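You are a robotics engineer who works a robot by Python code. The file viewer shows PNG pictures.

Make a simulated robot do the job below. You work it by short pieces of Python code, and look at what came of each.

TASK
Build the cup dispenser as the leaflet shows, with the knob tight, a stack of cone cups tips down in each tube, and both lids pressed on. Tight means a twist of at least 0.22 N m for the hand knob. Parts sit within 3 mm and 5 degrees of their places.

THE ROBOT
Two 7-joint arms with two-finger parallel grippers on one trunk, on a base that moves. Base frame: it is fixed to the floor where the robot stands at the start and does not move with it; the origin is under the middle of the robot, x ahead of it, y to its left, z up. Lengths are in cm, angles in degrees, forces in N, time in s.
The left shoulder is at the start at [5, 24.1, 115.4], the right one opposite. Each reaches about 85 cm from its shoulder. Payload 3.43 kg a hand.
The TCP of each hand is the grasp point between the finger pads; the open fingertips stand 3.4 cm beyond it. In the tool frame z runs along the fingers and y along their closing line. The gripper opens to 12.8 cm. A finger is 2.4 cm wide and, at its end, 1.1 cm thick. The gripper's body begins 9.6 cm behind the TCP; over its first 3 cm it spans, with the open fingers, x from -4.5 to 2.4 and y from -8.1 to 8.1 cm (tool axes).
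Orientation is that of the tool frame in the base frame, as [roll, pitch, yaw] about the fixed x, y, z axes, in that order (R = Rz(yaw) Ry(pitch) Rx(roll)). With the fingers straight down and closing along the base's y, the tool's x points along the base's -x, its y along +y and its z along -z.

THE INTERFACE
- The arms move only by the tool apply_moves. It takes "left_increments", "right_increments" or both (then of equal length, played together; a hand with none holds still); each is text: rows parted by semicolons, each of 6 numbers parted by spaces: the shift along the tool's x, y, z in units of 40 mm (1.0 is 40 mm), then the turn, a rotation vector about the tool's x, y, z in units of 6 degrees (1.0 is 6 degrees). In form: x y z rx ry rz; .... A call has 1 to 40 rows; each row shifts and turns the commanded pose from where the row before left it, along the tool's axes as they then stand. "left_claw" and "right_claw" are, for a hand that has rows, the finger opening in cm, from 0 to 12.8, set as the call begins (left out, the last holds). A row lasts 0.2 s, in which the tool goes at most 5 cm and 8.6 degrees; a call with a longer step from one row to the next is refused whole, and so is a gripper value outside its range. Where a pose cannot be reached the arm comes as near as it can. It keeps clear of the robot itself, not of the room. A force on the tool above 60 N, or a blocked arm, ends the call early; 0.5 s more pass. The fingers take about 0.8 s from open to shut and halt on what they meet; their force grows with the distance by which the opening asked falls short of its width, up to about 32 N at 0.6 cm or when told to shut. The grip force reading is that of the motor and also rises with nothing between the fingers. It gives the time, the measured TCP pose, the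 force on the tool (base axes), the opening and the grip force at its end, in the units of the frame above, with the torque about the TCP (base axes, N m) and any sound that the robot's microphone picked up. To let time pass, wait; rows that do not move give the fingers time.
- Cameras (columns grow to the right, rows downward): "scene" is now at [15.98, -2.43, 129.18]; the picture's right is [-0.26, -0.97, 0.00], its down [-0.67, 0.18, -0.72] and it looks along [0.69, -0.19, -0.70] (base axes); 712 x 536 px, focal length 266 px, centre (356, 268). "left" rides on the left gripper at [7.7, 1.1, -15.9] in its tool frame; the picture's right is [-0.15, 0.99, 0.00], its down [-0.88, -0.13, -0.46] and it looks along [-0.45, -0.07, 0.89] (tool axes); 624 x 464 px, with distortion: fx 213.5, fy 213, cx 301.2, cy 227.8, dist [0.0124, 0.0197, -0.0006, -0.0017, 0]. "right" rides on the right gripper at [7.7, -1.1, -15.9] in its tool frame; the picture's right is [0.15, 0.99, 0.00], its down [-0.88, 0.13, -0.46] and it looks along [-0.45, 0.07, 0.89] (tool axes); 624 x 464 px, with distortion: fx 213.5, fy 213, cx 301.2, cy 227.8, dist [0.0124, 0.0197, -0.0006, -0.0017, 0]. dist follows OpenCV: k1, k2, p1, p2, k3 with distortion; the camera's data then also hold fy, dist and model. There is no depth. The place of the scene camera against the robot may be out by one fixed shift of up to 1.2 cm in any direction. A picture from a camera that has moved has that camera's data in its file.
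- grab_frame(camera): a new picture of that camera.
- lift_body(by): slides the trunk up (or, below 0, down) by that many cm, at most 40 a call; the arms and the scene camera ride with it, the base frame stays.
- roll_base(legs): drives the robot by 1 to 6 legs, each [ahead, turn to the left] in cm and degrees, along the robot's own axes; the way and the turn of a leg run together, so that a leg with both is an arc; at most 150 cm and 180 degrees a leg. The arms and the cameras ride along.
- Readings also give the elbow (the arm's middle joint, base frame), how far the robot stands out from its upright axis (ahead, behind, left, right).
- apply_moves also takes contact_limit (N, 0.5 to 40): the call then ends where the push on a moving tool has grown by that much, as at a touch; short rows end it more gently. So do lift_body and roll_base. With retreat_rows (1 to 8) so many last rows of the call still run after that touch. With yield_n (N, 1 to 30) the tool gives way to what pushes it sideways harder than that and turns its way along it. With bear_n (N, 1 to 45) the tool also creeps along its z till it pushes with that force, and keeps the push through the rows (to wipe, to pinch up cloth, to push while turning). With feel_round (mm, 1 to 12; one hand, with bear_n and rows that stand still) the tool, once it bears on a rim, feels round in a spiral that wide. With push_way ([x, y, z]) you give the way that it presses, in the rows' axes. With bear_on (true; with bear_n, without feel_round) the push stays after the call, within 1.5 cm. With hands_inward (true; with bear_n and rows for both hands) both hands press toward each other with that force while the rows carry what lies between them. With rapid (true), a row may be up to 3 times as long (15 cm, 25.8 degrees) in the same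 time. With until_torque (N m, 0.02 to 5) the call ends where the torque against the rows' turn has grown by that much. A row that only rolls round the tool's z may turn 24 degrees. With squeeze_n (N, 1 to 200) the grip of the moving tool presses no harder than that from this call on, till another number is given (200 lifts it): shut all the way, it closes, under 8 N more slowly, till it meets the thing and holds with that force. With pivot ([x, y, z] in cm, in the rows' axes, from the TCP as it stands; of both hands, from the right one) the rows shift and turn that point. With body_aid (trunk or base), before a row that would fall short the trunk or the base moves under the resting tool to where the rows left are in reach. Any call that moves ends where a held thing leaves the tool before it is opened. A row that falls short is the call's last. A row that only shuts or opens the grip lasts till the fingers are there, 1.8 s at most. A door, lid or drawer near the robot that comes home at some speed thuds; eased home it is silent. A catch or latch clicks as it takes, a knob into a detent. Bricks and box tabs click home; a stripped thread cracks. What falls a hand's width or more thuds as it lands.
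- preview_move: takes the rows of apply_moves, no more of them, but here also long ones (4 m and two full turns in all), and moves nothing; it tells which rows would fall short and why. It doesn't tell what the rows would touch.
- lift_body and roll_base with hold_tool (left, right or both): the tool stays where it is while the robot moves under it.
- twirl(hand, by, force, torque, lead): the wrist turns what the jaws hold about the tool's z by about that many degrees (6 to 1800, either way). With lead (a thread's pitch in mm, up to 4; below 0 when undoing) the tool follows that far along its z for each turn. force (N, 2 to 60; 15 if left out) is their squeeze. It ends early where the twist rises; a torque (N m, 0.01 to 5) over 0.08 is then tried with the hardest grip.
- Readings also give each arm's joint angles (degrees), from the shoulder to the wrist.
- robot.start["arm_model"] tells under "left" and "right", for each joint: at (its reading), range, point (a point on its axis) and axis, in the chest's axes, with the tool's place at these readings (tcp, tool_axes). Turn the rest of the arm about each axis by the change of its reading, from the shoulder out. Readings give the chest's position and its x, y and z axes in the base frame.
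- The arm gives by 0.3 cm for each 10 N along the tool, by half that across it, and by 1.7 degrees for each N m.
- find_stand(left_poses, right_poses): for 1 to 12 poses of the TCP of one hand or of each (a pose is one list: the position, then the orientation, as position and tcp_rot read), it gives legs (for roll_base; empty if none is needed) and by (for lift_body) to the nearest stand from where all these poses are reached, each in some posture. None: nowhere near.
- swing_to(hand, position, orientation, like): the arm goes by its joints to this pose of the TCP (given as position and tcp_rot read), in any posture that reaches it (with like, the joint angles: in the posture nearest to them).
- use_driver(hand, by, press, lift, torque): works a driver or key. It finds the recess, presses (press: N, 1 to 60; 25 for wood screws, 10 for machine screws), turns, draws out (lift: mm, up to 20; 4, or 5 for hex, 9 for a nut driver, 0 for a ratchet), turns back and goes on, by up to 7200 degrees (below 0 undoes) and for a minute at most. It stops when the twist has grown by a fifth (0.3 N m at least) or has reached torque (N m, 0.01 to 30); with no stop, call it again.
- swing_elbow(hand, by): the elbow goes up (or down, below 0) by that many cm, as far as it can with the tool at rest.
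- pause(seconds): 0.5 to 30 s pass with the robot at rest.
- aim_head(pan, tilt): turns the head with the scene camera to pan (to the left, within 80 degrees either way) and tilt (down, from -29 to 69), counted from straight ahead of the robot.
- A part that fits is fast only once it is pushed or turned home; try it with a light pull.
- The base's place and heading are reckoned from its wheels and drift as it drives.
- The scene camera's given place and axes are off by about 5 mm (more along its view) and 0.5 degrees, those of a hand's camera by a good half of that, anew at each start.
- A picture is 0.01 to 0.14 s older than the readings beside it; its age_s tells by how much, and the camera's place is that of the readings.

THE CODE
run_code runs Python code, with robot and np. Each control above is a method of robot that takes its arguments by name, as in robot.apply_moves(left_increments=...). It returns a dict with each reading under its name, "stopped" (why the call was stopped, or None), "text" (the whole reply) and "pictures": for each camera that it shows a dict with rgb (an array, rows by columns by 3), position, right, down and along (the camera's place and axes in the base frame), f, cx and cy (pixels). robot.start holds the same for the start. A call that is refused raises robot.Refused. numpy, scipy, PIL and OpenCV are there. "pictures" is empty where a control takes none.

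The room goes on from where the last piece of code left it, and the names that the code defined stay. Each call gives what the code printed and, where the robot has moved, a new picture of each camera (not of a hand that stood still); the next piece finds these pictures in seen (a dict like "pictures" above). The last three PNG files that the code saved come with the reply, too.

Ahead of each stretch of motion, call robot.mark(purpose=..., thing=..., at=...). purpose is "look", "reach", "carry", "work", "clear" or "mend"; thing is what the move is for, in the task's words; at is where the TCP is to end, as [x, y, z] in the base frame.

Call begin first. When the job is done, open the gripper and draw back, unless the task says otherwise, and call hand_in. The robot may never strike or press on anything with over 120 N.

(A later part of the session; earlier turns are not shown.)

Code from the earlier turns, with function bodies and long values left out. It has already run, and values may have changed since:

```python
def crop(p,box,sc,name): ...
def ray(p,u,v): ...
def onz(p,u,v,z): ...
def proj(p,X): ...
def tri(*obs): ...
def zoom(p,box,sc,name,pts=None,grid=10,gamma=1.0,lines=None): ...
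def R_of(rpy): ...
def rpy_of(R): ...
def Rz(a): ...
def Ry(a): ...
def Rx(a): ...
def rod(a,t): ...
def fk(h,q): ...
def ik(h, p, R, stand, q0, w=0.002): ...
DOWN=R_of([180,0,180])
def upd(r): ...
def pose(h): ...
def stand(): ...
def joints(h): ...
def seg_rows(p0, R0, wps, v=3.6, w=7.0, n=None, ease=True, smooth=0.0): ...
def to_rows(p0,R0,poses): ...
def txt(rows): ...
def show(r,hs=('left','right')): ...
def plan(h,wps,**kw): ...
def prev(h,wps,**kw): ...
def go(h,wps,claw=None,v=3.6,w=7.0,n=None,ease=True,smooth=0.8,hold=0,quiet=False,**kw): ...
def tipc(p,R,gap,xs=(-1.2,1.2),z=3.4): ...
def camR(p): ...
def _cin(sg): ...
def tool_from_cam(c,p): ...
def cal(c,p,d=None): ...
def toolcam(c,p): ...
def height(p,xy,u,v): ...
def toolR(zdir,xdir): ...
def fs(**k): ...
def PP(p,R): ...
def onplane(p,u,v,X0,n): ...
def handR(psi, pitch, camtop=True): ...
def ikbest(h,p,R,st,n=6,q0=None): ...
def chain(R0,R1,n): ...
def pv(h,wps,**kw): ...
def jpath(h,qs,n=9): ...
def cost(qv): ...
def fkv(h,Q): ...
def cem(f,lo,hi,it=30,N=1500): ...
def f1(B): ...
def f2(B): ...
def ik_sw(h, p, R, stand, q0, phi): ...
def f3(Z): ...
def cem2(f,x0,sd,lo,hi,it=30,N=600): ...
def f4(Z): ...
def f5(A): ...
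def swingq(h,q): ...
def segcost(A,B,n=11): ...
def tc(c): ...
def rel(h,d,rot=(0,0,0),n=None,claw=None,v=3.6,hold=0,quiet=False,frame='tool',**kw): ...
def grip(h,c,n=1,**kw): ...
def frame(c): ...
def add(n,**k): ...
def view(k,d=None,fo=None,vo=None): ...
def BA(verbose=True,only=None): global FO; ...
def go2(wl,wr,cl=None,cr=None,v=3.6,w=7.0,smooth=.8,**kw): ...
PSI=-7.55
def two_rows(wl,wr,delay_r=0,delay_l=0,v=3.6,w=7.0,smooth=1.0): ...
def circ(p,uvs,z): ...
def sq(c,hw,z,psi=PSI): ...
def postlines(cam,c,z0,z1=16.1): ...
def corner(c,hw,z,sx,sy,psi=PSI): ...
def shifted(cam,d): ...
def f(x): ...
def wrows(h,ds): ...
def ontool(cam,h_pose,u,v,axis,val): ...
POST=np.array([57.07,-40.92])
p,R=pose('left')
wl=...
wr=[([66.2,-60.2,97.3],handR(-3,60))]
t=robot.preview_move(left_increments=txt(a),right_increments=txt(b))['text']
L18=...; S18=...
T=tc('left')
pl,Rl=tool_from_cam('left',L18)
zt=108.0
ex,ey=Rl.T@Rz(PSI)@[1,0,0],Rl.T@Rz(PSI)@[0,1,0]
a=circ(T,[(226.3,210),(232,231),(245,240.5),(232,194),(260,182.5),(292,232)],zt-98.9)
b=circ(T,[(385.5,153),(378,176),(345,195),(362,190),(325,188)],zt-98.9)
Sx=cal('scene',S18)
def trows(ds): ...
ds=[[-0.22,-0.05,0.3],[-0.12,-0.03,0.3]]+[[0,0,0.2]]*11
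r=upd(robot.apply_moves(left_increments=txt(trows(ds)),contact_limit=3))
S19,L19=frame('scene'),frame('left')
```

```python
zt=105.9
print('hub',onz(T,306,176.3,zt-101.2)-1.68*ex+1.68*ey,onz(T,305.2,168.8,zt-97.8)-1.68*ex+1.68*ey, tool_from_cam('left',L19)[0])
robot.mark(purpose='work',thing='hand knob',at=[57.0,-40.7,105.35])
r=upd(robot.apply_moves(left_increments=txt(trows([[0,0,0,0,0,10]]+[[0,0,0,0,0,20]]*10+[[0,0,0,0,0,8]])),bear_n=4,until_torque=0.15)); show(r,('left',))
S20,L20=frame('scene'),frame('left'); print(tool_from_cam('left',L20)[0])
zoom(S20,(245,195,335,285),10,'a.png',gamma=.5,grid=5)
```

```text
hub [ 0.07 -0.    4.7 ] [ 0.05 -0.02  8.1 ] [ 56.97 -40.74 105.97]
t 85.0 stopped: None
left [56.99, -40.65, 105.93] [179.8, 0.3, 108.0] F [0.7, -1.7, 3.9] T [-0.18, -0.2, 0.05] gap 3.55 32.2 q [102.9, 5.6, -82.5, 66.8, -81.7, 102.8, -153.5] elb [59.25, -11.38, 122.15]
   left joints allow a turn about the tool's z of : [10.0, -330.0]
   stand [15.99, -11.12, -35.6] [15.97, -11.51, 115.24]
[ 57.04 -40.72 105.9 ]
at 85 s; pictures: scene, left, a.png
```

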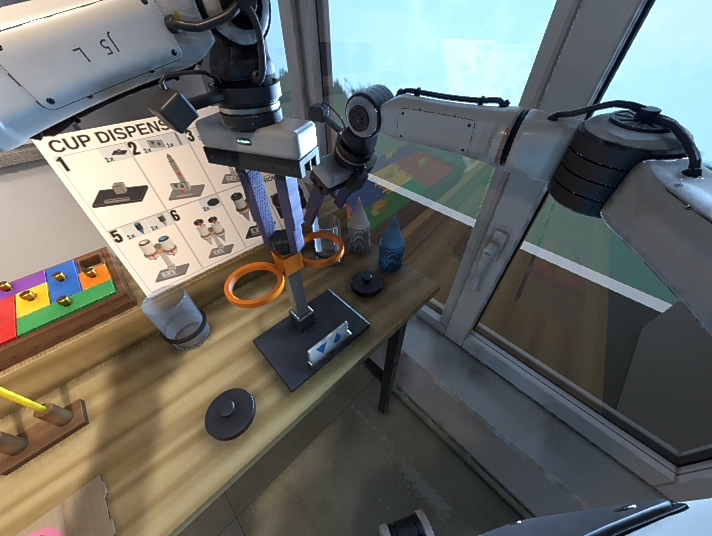

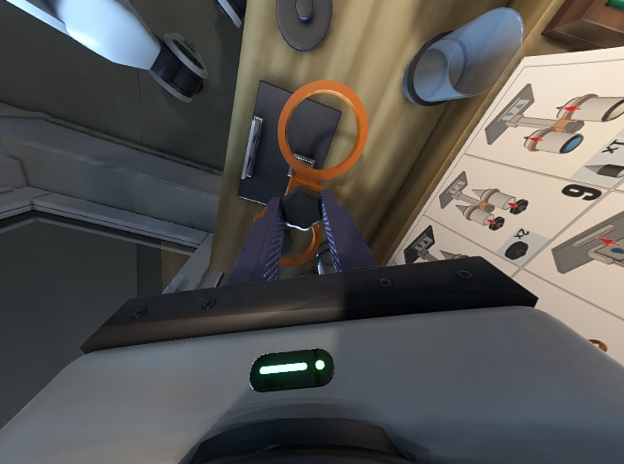

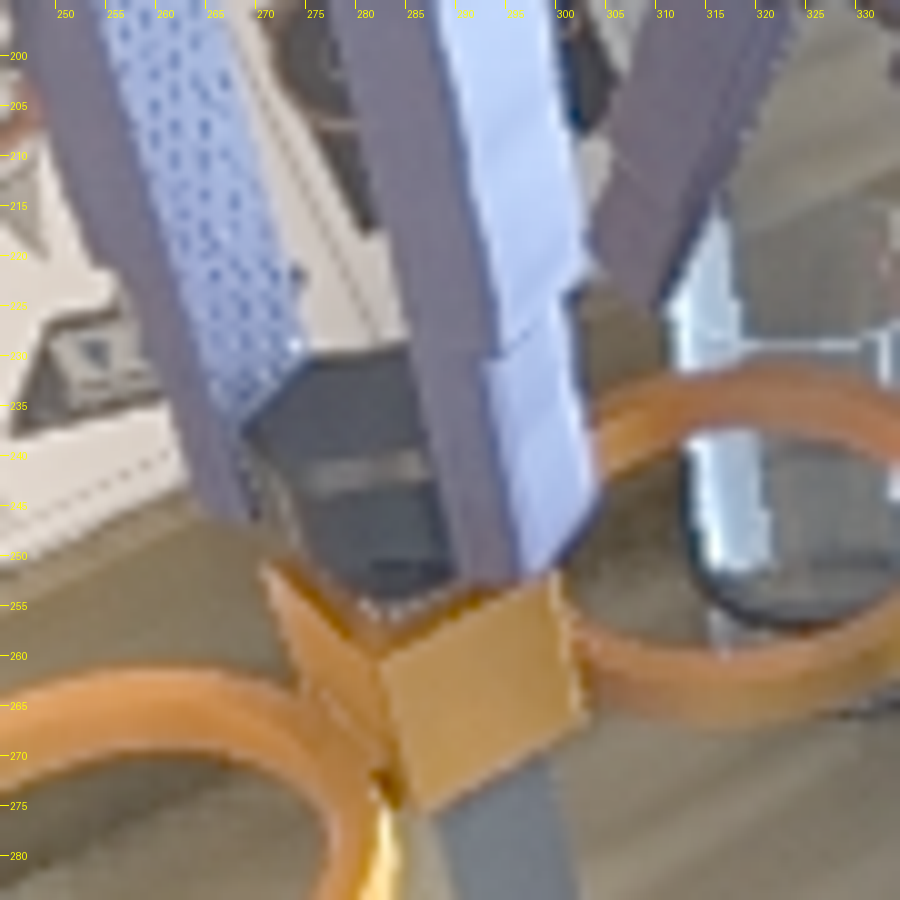

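```python
r=upd(robot.twirl(hand='left',by=720,force=15,lead=1.25)); show(r,('left',)); print(r['text'][:500])
S21,L21=frame('scene'),frame('left'); print(tool_from_cam('left',L21)[0])
zoom(S21,(245,195,335,285),10,'a.png',gamma=.5,grid=5)
zoom(L21,(240,150,370,260),8,'b.png',gamma=.6,grid=10)
```

```text
t 144.0 stopped: None
left [56.87, -40.81, 105.58] [179.7, 0.2, -72.0] F [-0.2, -0.6, 0.0] T [-0.01, -0.01, 0.01] gap 5.48 0.0 q [106.1, 5.3, -88.2, 65.7, -76.2, 99.6, 25.2] elb [58.8, -11.36, 123.77]
   left_mean force : [0.24, 0.05, 0.14]
   right_mean force : [0.25, 0.09, 0.14]
   fingers rolled : 720.0
   strokes : 6
   stand [15.99, -11.12, -35.6] [15.97, -11.55, 114.99]
time_s: 144.0
left_position: [56.87, -40.81, 105.58]
left_tcp_rot: [179.7, 0.2, -72.0]
left_wrist_force: [-0.2, -0.6, 0.0]
left_mean force: [0.24, 0.05, 0.14]
left_ft_torque: [-0.01, -0.01, 0.01]
left_finger_gap: 5.48
left_gripper_force: 0.0
left_joint angles: [106.1, 5.3, -88.2, 65.7, -76.2, 99.6, 25.2]
left_elbow: [58.8, -11.36, 123.77]
right_position: [66.12, -59.94, 97.35]
right_tcp_rot: [180.0, -30.1, -2.9]
right_wrist_force: [-0.3, 0.7, 0.2]
right_mean force: [0.25, 0.09, 0.14]
right_ft_to
[ 56.89 -40.79 105.65]
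at 144 s; pictures: scene, left, a.png, b.png
```

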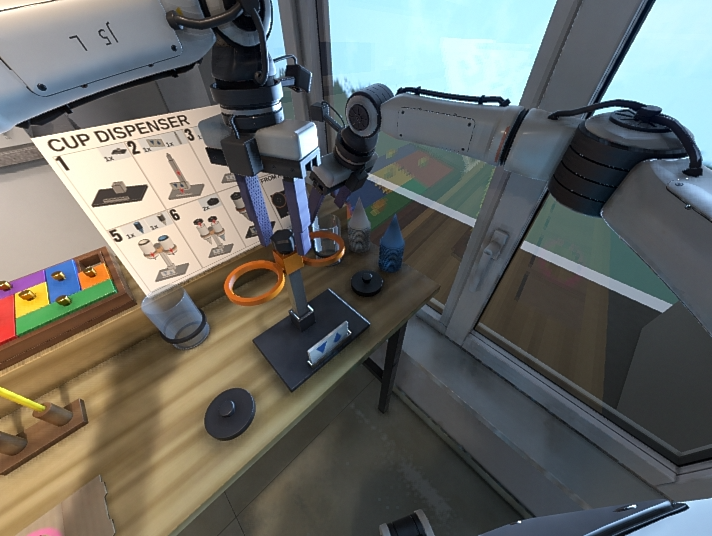

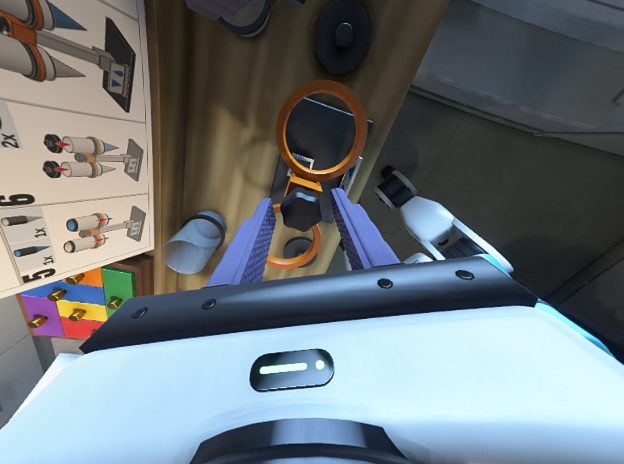

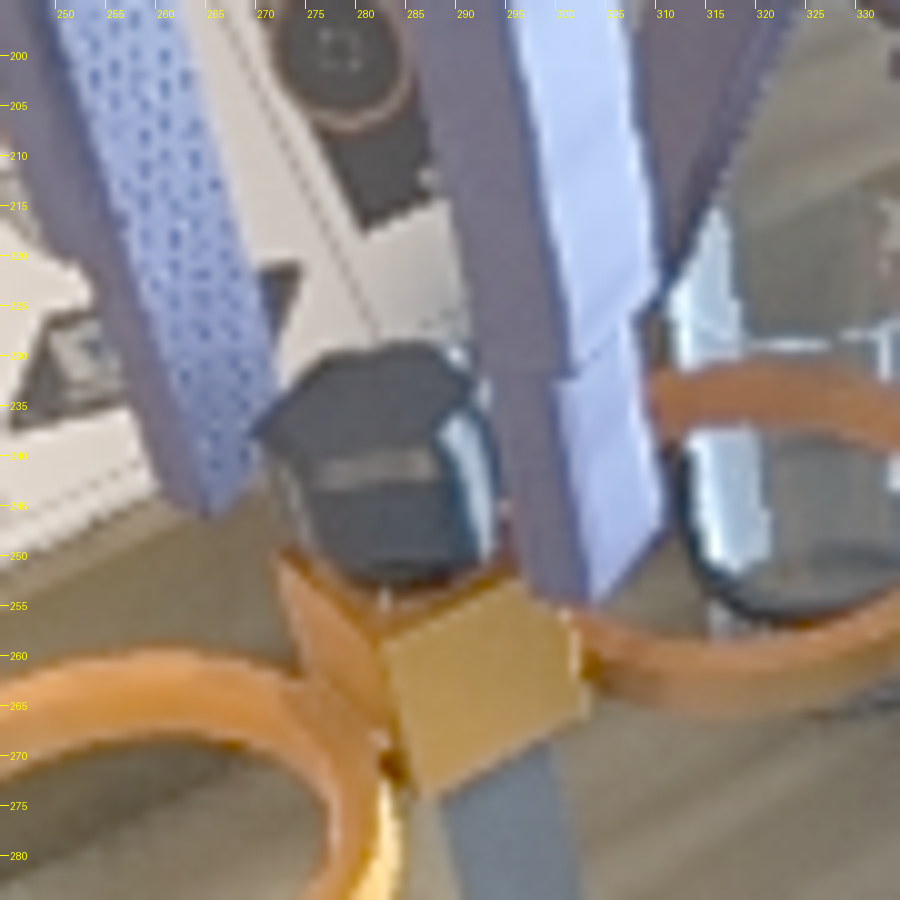

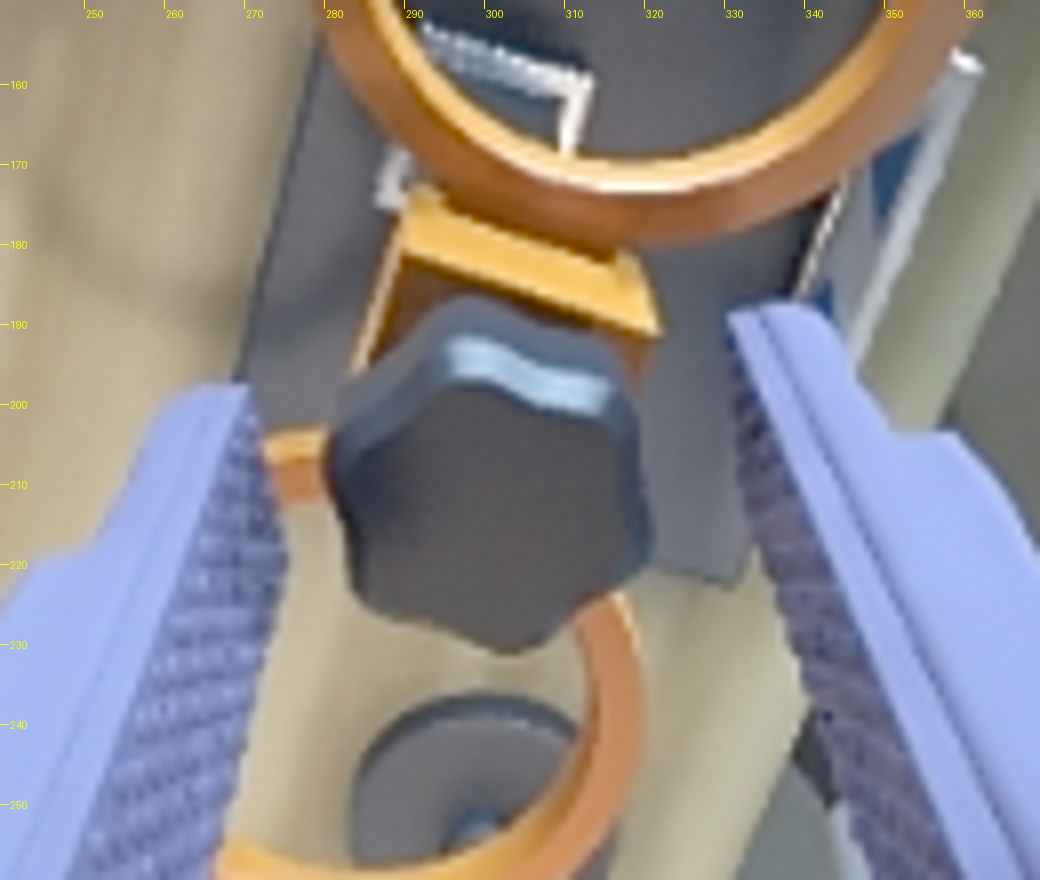

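```python
v21=[(297.5,191.3),(318,200.3),(321,219),(303.3,231.3),(284.3,224.5),(279.5,205.3)]
for z in(1.8,1.9,2.0):
    Pk=np.array([onz(T,u,v,z) for u,v in v21]); ck=Pk.mean(0); print(ck,np.linalg.norm(Pk-ck,axis=1).mean().round(3),np.degrees(np.arctan2((Pk-ck)[:,1],(Pk-ck)[:,0])))
def roll_rows(a,step=22):
    n=int(np.ceil(abs(a)/step)); return [[0,0,0,0,0,a/n]]*n
robot.mark(purpose='work',thing='hand knob',at=[57.0,-40.7,105.35])
r=upd(robot.apply_moves(left_increments=txt(trows([[-0.1,-0.12,0.03,0,0,-8]]+roll_rows(-112,23))),left_claw=4.7)); show(r,('left',))
r=grip('left',0,n=2,squeeze_n=14)
r=upd(robot.apply_moves(left_increments=txt(trows(roll_rows(300,15))),until_torque=0.1)); show(r,('left',))
S22,L22=frame('scene'),frame('left'); print(tool_from_cam('left',L22)[0])
zoom(S22,(245,195,335,285),10,'a.png',gamma=.5,grid=5)
zoom(L22,(240,150,370,260),8,'b.png',gamma=.6,grid=10)
```

```text
[-0.08 -0.13  1.8 ] 1.936 [   0.76   61.22  117.73 -179.04 -120.51  -61.47]
[-0.12 -0.13  1.9 ] 1.947 [   0.76   61.22  117.73 -179.04 -120.51  -61.47]
[-0.16 -0.14  2.  ] 1.958 [   0.76   61.22  117.73 -179.04 -120.51  -61.47]
t 145.7 stopped: None
left [56.9, -40.68, 105.4] [-180.0, 0.4, 48.0] F [-0.6, -0.1, -0.1] T [0.01, -0.02, 0.03] gap 4.69 0.2 q [110.9, 5.8, -96.1, 66.9, -69.2, 94.3, 144.4] elb [58.53, -10.68, 125.87]
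   left joints allow a turn about the tool's z of : [310.0, -30.0]
   stand [15.99, -11.12, -35.6] [15.97, -11.56, 114.99]
t 147.0 stopped: None
left [56.93, -40.64, 105.45] [179.9, 0.4, 47.8] F [0.3, -0.4, 0.4] T [-0.09, -0.01, 0.02] gap 3.59 12.7 q [110.9, 5.9, -96.0, 67.0, -69.2, 94.4, 144.1] elb [58.49, -10.33, 125.8]
   left_mean force : [0.14, -0.38, 0.25]
   right_mean force : [0.18, 0.01, -0.01]
   left joints allow a turn about the tool's z of : [310.0, -30.0]
   stand [15.99, -11.12, -35.6] [15.97, -11.54, 114.99]
t 152.1 stopped: None
left [56.73, -40.63, 105.56] [-179.9, 0.1, 107.9] F [1.3, -0.6, -2.6] T [0.0, -0.13, 0.0] gap 3.59 12.8 q [101.0, 5.2, -79.7, 67.0, -84.2, 104.5, -153.3] elb [59.35, -11.93, 121.47]
   left joints allow a turn about the tool's z of : [10.0, -330.0]
   stand [15.99, -11.12, -35.6] [16.01, -11.55, 114.98]
[ 56.95 -40.82 105.67]
at 152 s; pictures: scene, left, a.png, b.png
```

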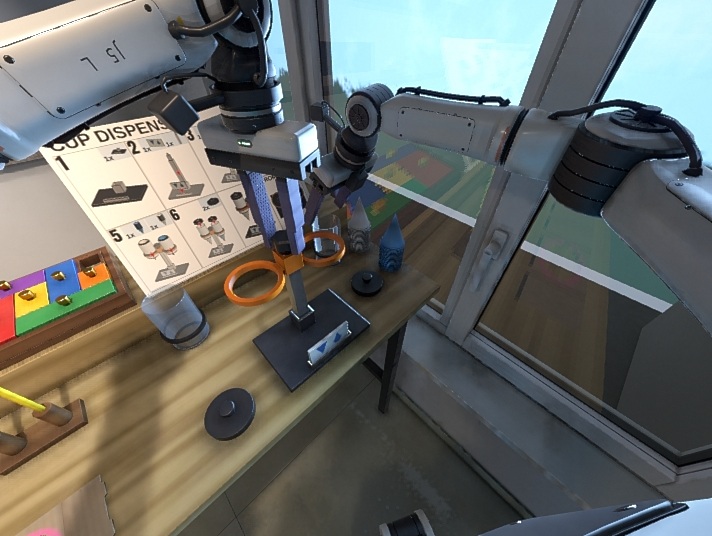

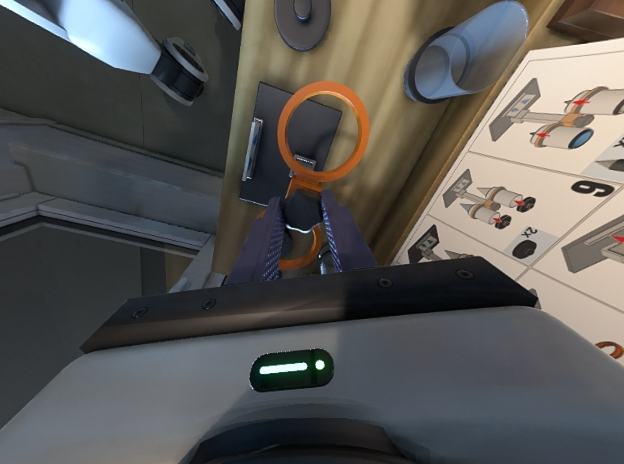

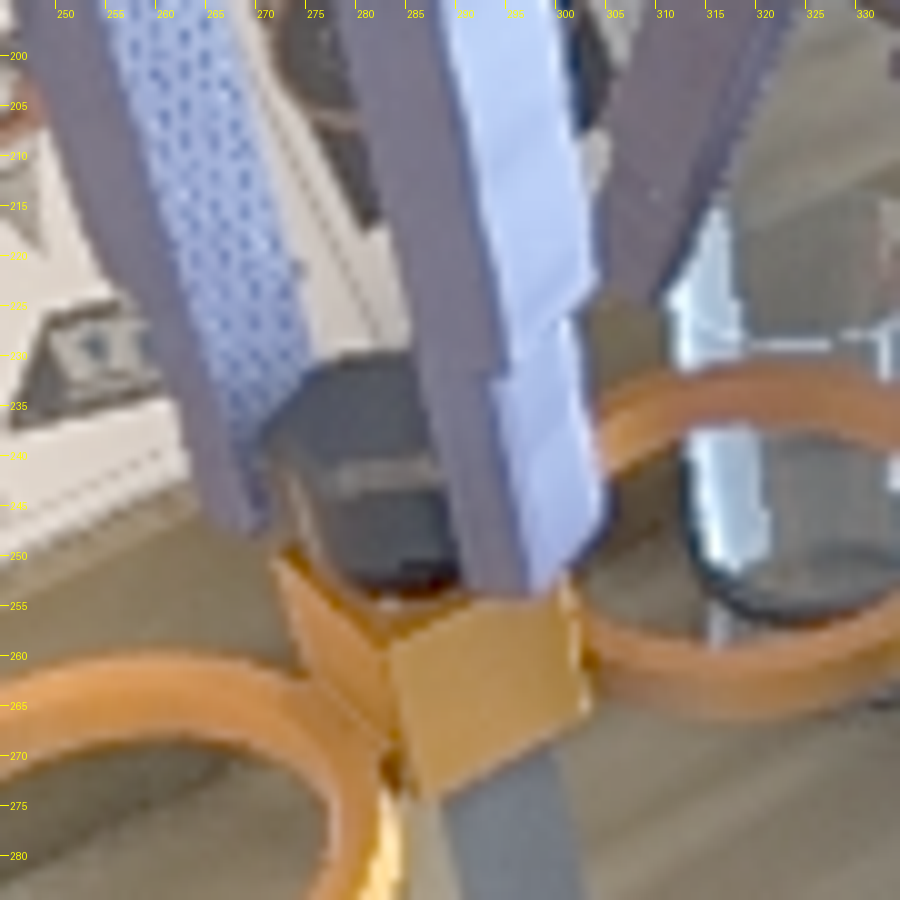

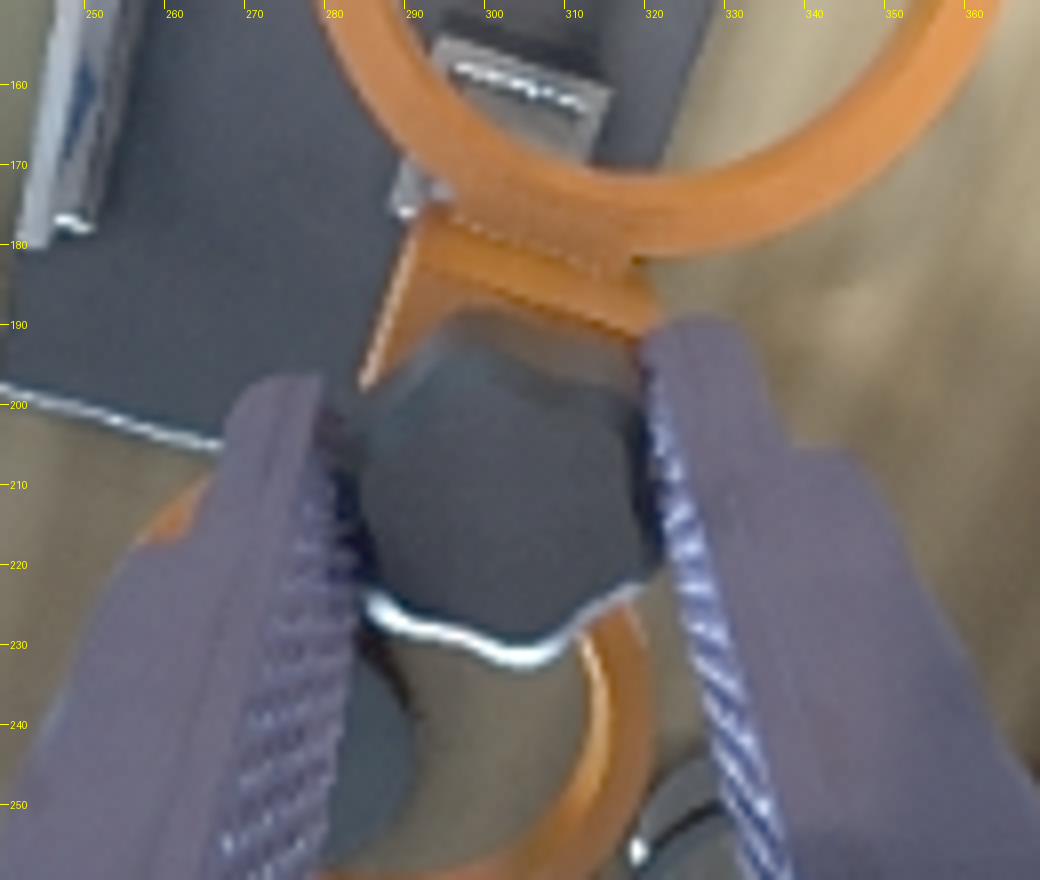

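```python
def stroke(back=300,fwd=300,dz=0.08):
    grip('left',4.7)
    r=upd(robot.apply_moves(left_increments=txt(trows([[0,0,dz,0,0,-8]]+roll_rows(-(back-8),23)))))
    grip('left',0,n=2,squeeze_n=14)
    r=upd(robot.apply_moves(left_increments=txt(trows(roll_rows(fwd,15))),until_torque=0.1)); show(r,('left',)); return r
r=stroke()
S23,L23=frame('scene'),frame('left'); print(tool_from_cam('left',L23)[0])
zoom(S23,(245,195,335,285),10,'a.png',gamma=.5,grid=5)
```

```text
t 153.6 stopped: None
left [56.91, -40.63, 105.5] [-179.7, 0.3, 107.7] F [0.0, -0.8, 0.4] T [-0.01, 0.04, -0.01] gap 4.69 0.1 q [100.9, 5.6, -79.5, 67.0, -84.0, 104.3, -153.6] elb [59.15, -11.46, 121.42]
   left_mean force : [0.32, -0.14, -1.39]
   right_mean force : [0.01, 0.02, 0.01]
   left joints allow a turn about the tool's z of : [10.0, -330.0]
   stand [15.99, -11.12, -35.6] [15.98, -11.54, 114.99]
t 158.2 stopped: None
left [56.95, -40.88, 105.3] [-180.0, 0.3, 47.7] F [0.4, -1.0, -0.4] T [-0.01, -0.01, 0.01] gap 3.57 12.1 q [110.5, 5.8, -95.4, 66.6, -69.8, 94.8, 144.0] elb [58.61, -10.87, 125.48]
   left_mean force : [-0.06, -0.13, 0.01]
   right_mean force : [0.09, 0.12, 0.03]
   left joints allow a turn about the tool's z of : [310.0, -30.0]
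   stand [15.99, -11.12, -35.6] [16.11, -11.46, 114.9]
t 161.7 stopped: stopped in row 16 (left hand): the torque grew by the amount asked; the commanded pose is now the measured one
left [56.88, -40.82, 105.35] [-179.9, -0.5, -158.8] F [0.3, -0.4, 0.3] T [-0.03, -0.01, -0.11] gap 3.57 12.5 q [102.5, 5.6, -82.5, 66.4, -81.5, 102.6, -60.6] elb [59.33, -11.55, 121.86]
   left joints allow a turn about the tool's z of : [110.0, -250.0]
   stopped in row 16 (left hand) : the torque grew by the amount asked; the commanded pose is now the measured one
   stand [15.99, -11.12, -35.6] [16.11, -11.47, 114.91]
[ 57.12 -40.69 105.41]
at 162 s; pictures: scene, left, a.png
```

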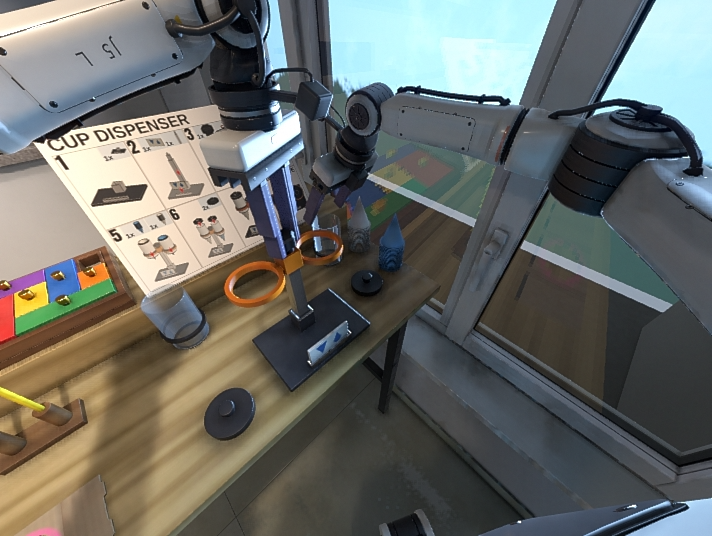

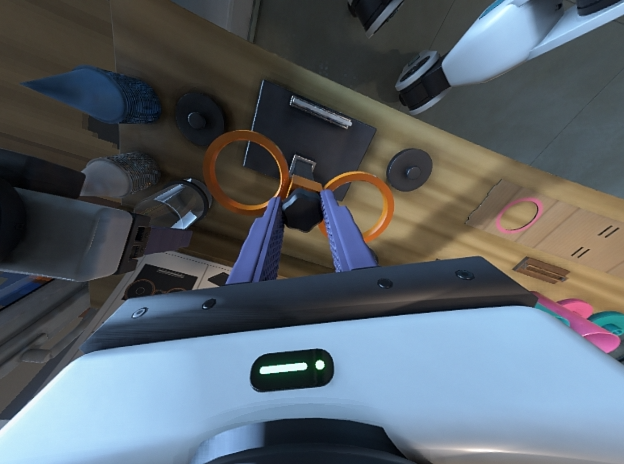

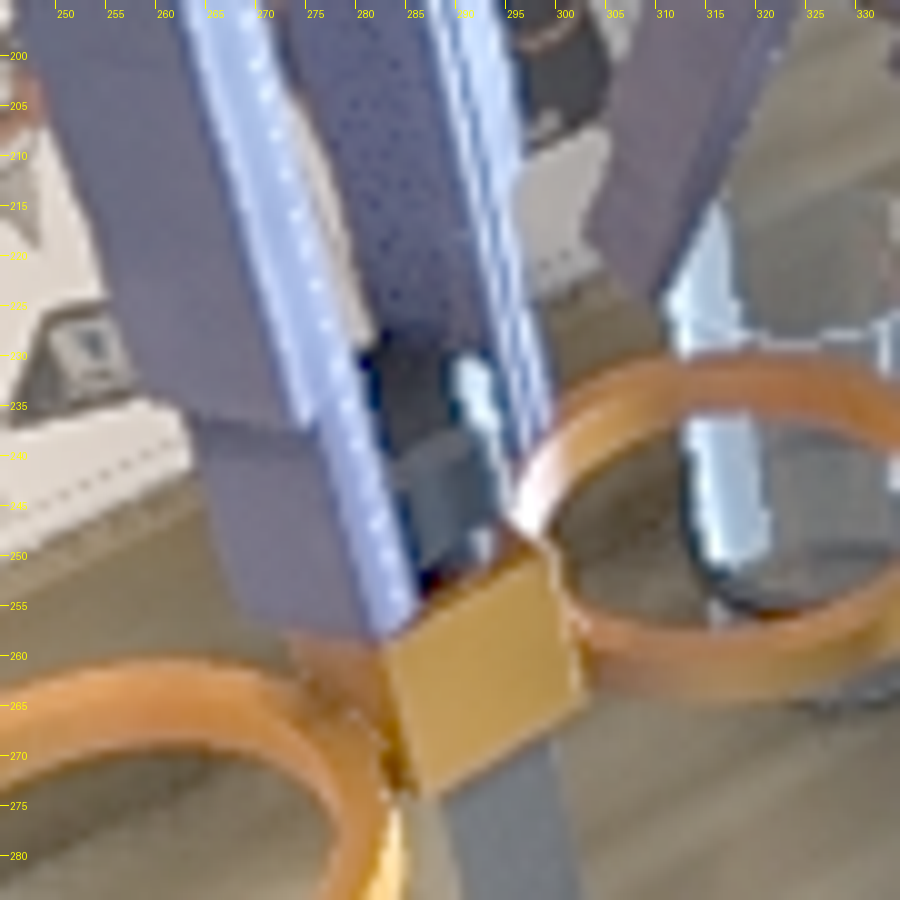

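```python
r=upd(robot.apply_moves(left_increments=txt(trows([[0,0,0,0,0,1.0]]*12+[[0,0,0,0,0,0]]*3)),left_claw=0,squeeze_n=200,until_torque=0.42)); show(r,('left',))
S24,L24=frame('scene'),frame('left')
zoom(S23,(215,200,385,400),5,'a.png',gamma=.6,grid=10); zoom(S24,(215,200,385,400),5,'b.png',gamma=.6,grid=10)
```

```text
t 166.3 stopped: None
left [56.91, -40.83, 105.35] [-180.0, -0.5, -170.3] F [-0.7, -1.0, -0.1] T [0.02, 0.01, 0.23] gap 3.53 30.1 q [102.3, 5.4, -82.0, 66.1, -81.8, 102.9, -72.2] elb [59.3, -11.21, 121.79]
   left_mean force : [-0.74, -0.48, -0.12]
   right_mean force : [0.11, -0.1, 0.33]
   left joints allow a turn about the tool's z of : [100.0, -250.0]
   stand [15.99, -11.12, -35.6] [16.1, -11.46, 114.9]
at 166 s; pictures: scene, left, a.png, b.png
```

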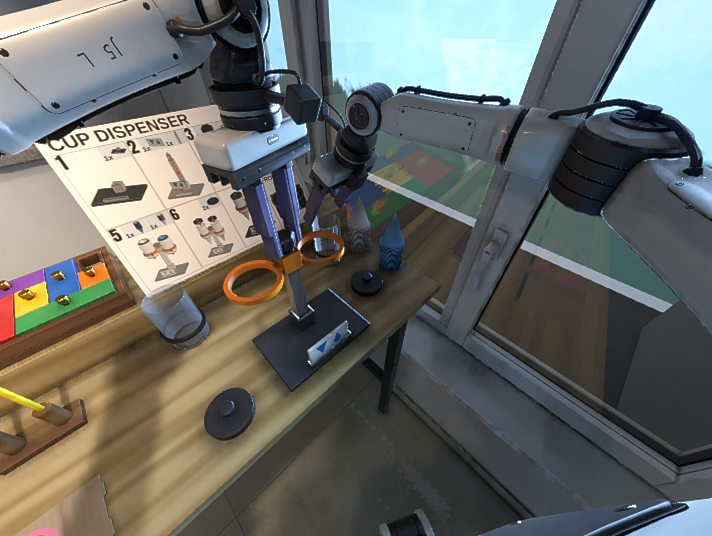

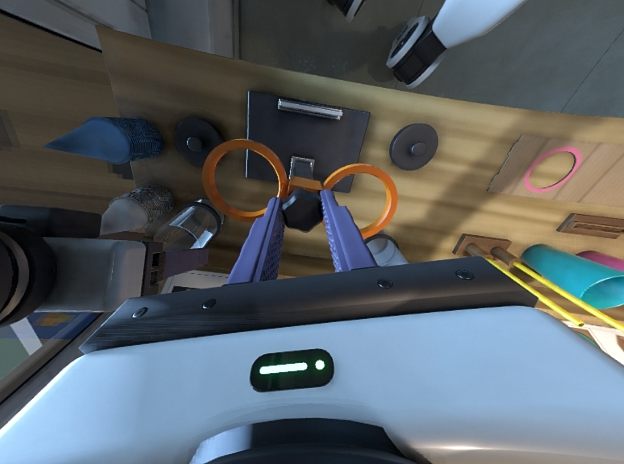

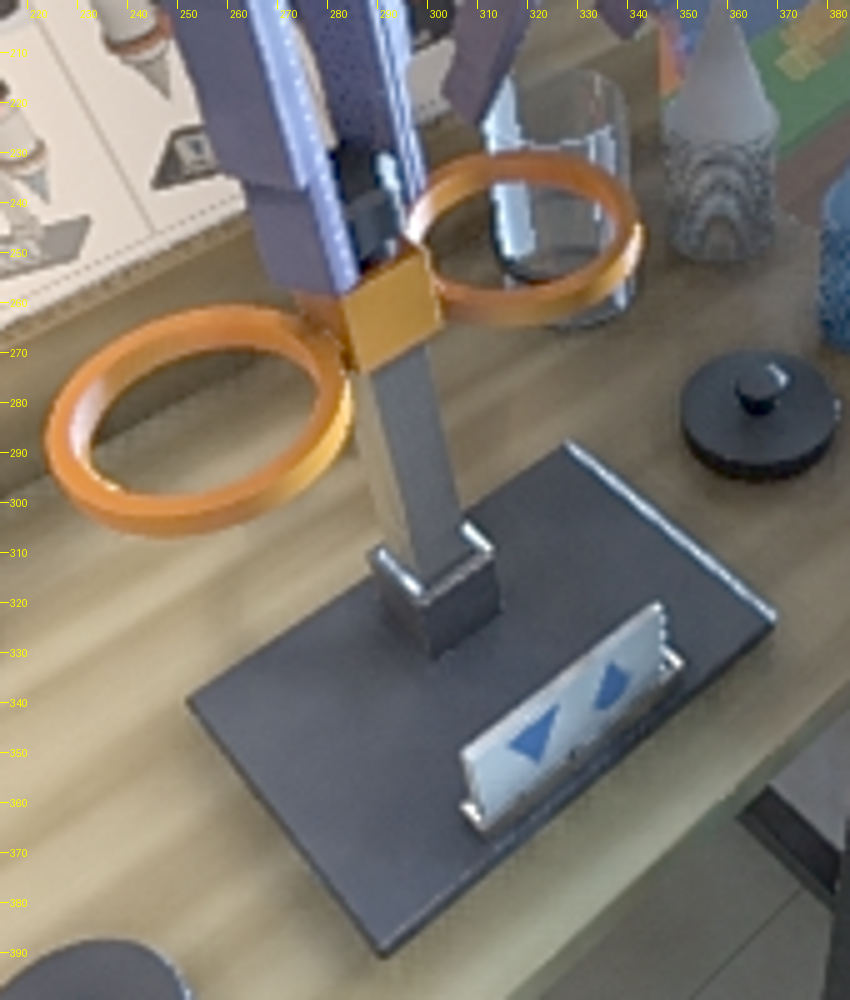

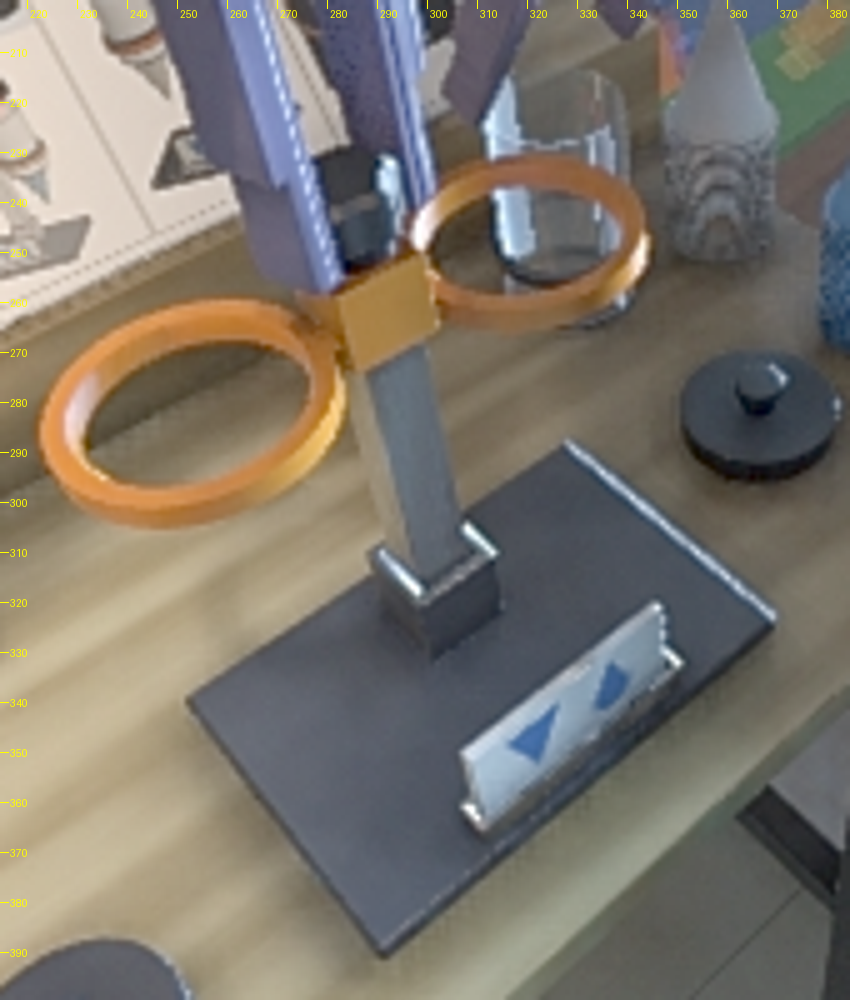

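```python
r=upd(robot.apply_moves(left_increments=txt(trows([[0,0,0,0,0,1.0]]*8+[[0,0,0,0,0,0]]*3)),until_torque=0.16)); show(r,('left',))
S25,L25=frame('scene'),frame('left')
zoom(S25,(215,200,385,400),5,'a.png',gamma=.6,grid=10); zoom(L25,(195,80,405,245),6.5,'b.png',gamma=.6,grid=10)
```

```text
t 167.5 stopped: stopped in row 3 (left hand): the torque grew by the amount asked; the commanded pose is now the measured one
left [56.89, -40.81, 105.35] [-179.9, -0.5, -172.0] F [0.0, 0.5, 0.8] T [-0.03, 0.0, 0.07] gap 3.53 30.6 q [102.2, 5.5, -82.0, 66.3, -81.9, 102.9, -73.9] elb [59.3, -11.21, 121.79]
   left joints allow a turn about the tool's z of : [90.0, -250.0]
   stopped in row 3 (left hand) : the torque grew by the amount asked; the commanded pose is now the measured one
   stand [15.99, -11.11, -35.6] [16.11, -11.46, 114.91]
at 167 s; pictures: scene, a.png, b.png
```

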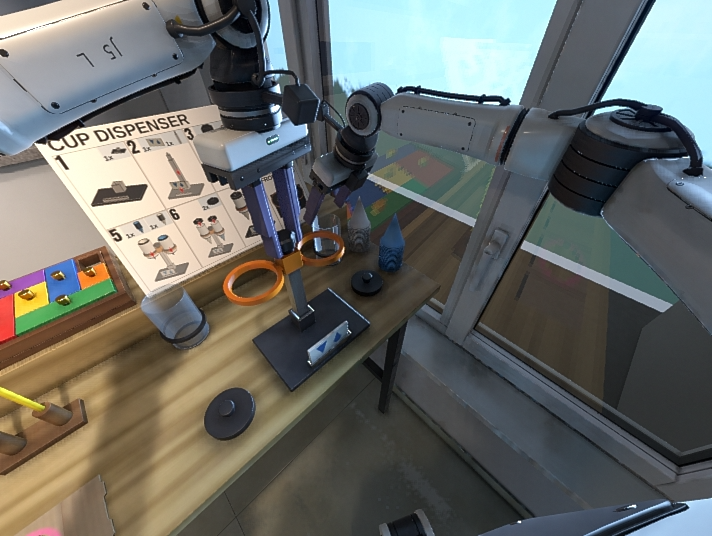

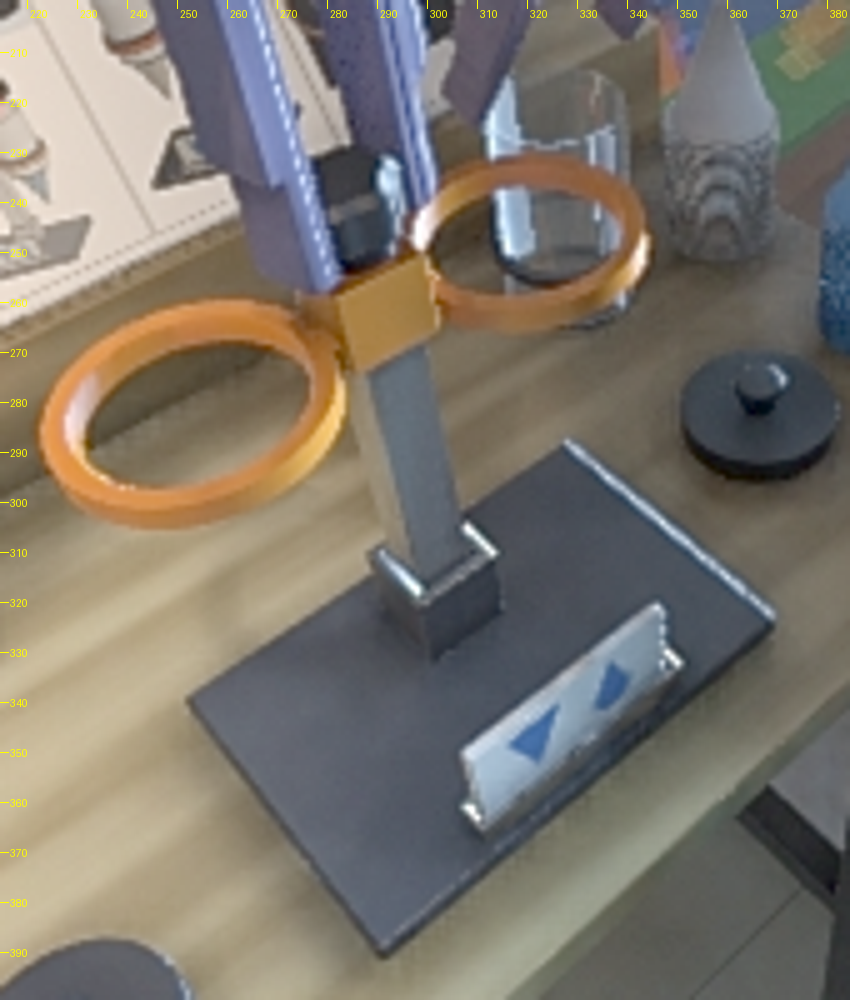

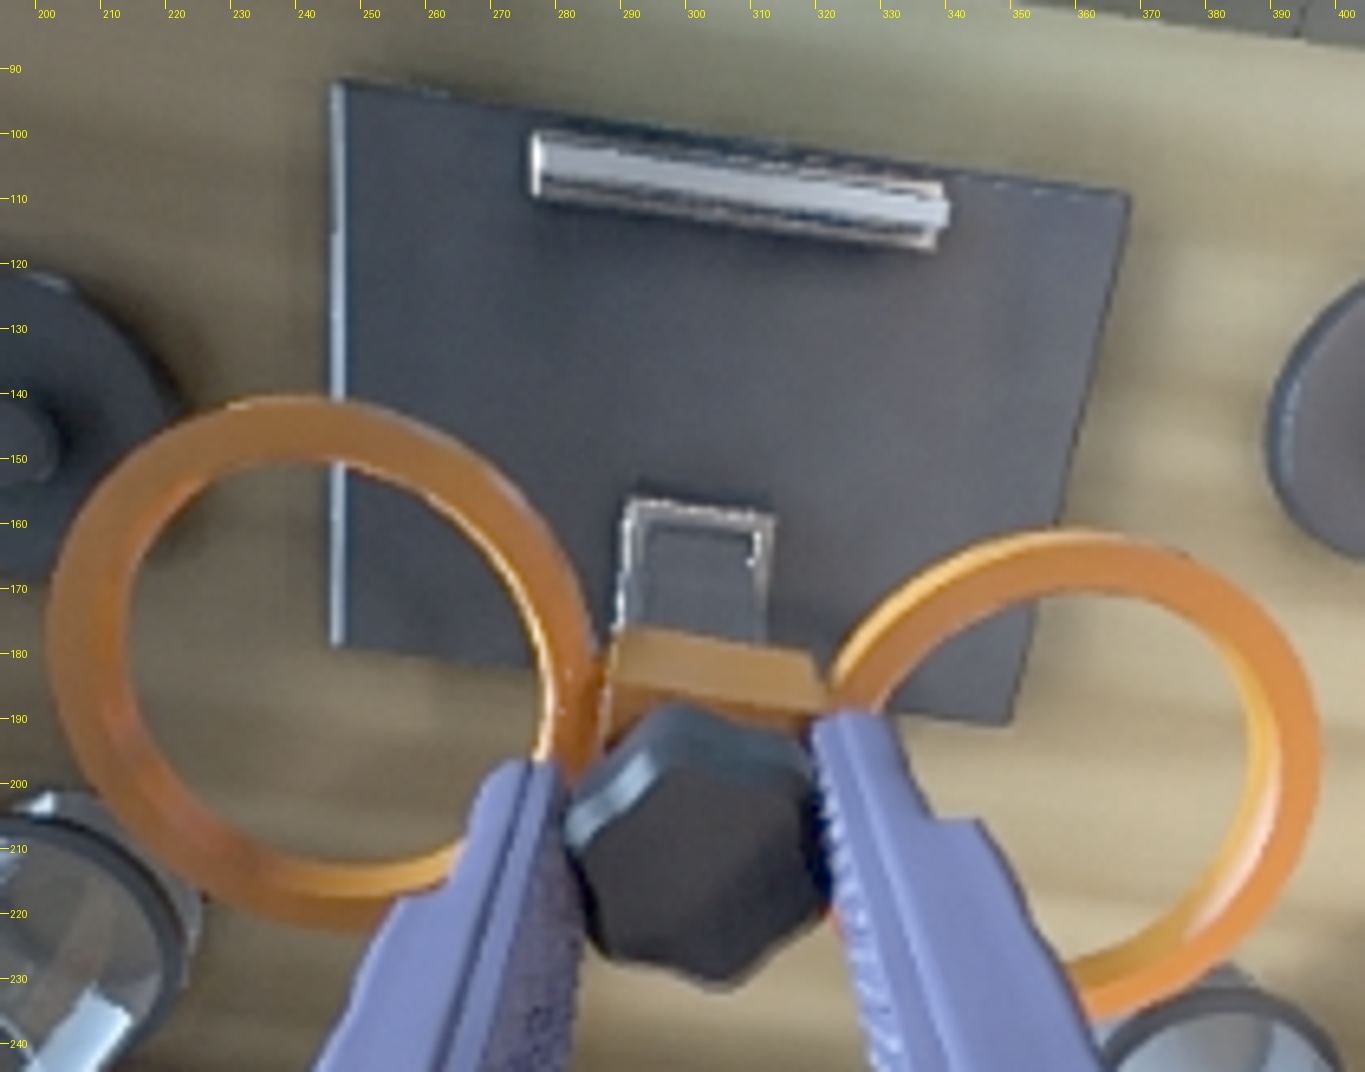

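```python
r=upd(robot.apply_moves(left_increments=txt(trows([[0,0,0,0,0,0.6]]*4+[[0,0,0,0,0,0]]*3)))); show(r,('left',))
L26=frame('left'); Lc=cal('left',L25)
a=circ(Lc,[(201.7,178),(210,155),(240,140.3),(268,149.5),(284,172),(211,203),(230,219)],98.9); b=circ(Lc,[(361,162.5),(385,170.5),(398,196),(391,218),(364,236),(335,173)],98.9)
print(a,b,np.degrees(np.arctan2(*(b[0]-a[0]))),np.linalg.norm(b[0]-a[0]))
c1,c2=onz(Lc,245.8,91.8,81.33),onz(Lc,368.7,109.3,81.33); print(c1,c2,np.degrees(np.arctan2(*(c2-c1)[:2])))
c3,c4=onz(Lc,245.6,179.3,81.33),onz(Lc,350,191.2,81.33); print(c3,c4,np.degrees(np.arctan2(*(c4-c3)[:2])))
im=np.concatenate([np.asarray(x['rgb'])[165:240,265:340] for x in(L23,L24,L25,L26)],1); zoom(im,(0,0,300,75),5,'a.png',grid=0,gamma=.5)
```

```text
t 168.9 stopped: None
left [56.87, -40.84, 105.35] [180.0, -0.4, -173.9] F [-0.8, -0.6, -1.2] T [0.03, -0.03, 0.3] gap 3.53 30.8 q [102.2, 5.3, -81.9, 66.1, -82.0, 103.1, -75.9] elb [59.27, -11.26, 121.86]
   left_mean force : [-1.06, -0.97, -0.14]
   right_mean force : [0.18, -0.23, 0.13]
   left joints allow a turn about the tool's z of : [90.0, -250.0]
   stand [15.99, -11.12, -35.6] [16.1, -11.47, 114.9]
(array([ 55.97, -46.75]), 4.43, 0.07) (array([ 58.01, -34.65]), 4.31, 0.05) 9.557429473596919 12.266603706982785
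[ 45.99 -49.47  81.33] [ 48.48 -29.92  81.33] 7.244046494727437
[ 59.69 -51.31  81.33] [ 62.1  -31.59  81.33] 6.95733307056352
at 169 s; pictures: scene, a.png
```

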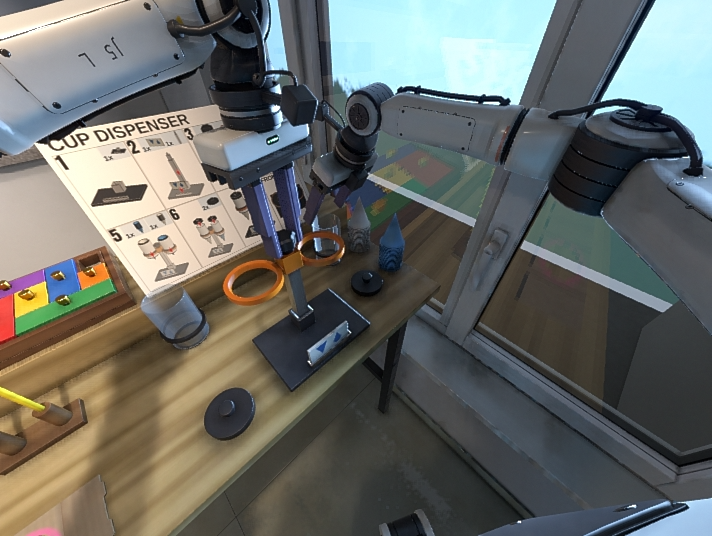

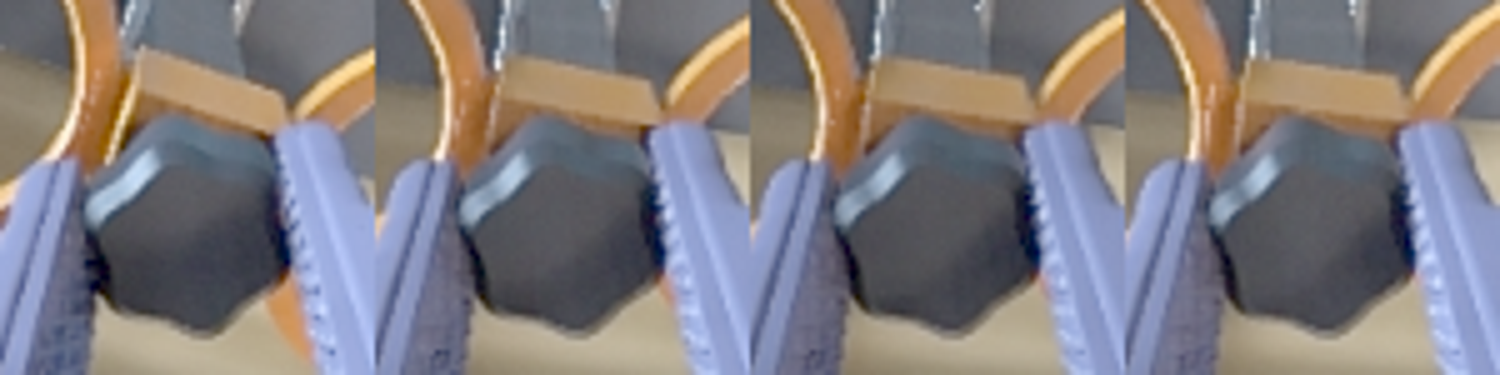

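```python
def edgefit(P,c,circles,guess_r=None):
    pass
r=upd(robot.apply_moves(left_increments=txt(trows([[0,0,0,0,0,-0.55]]*5+[[0,0,0,0,0,0]]*2)))); show(r,('left',))
L27=frame('left'); S27=frame('scene')
zoom(L27,(195,80,405,245),6.5,'b.png',gamma=.6,grid=10)
zoom(S27,(215,200,385,400),5,'a.png',gamma=.6,grid=10)
```

```text
t 170.4 stopped: None
left [56.92, -40.81, 105.35] [-179.8, -0.4, -171.9] F [-0.5, 0.0, -0.5] T [0.04, -0.01, -0.03] gap 3.53 30.6 q [102.2, 5.6, -81.9, 66.3, -81.9, 102.9, -73.8] elb [59.22, -11.73, 121.71]
   left_mean force : [-0.3, -0.1, 0.2]
   right_mean force : [-0.02, -0.05, 0.22]
   left joints allow a turn about the tool's z of : [90.0, -250.0]
   stand [15.99, -11.12, -35.6] [16.11, -11.46, 114.9]
at 170 s; pictures: scene, b.png, a.png
```

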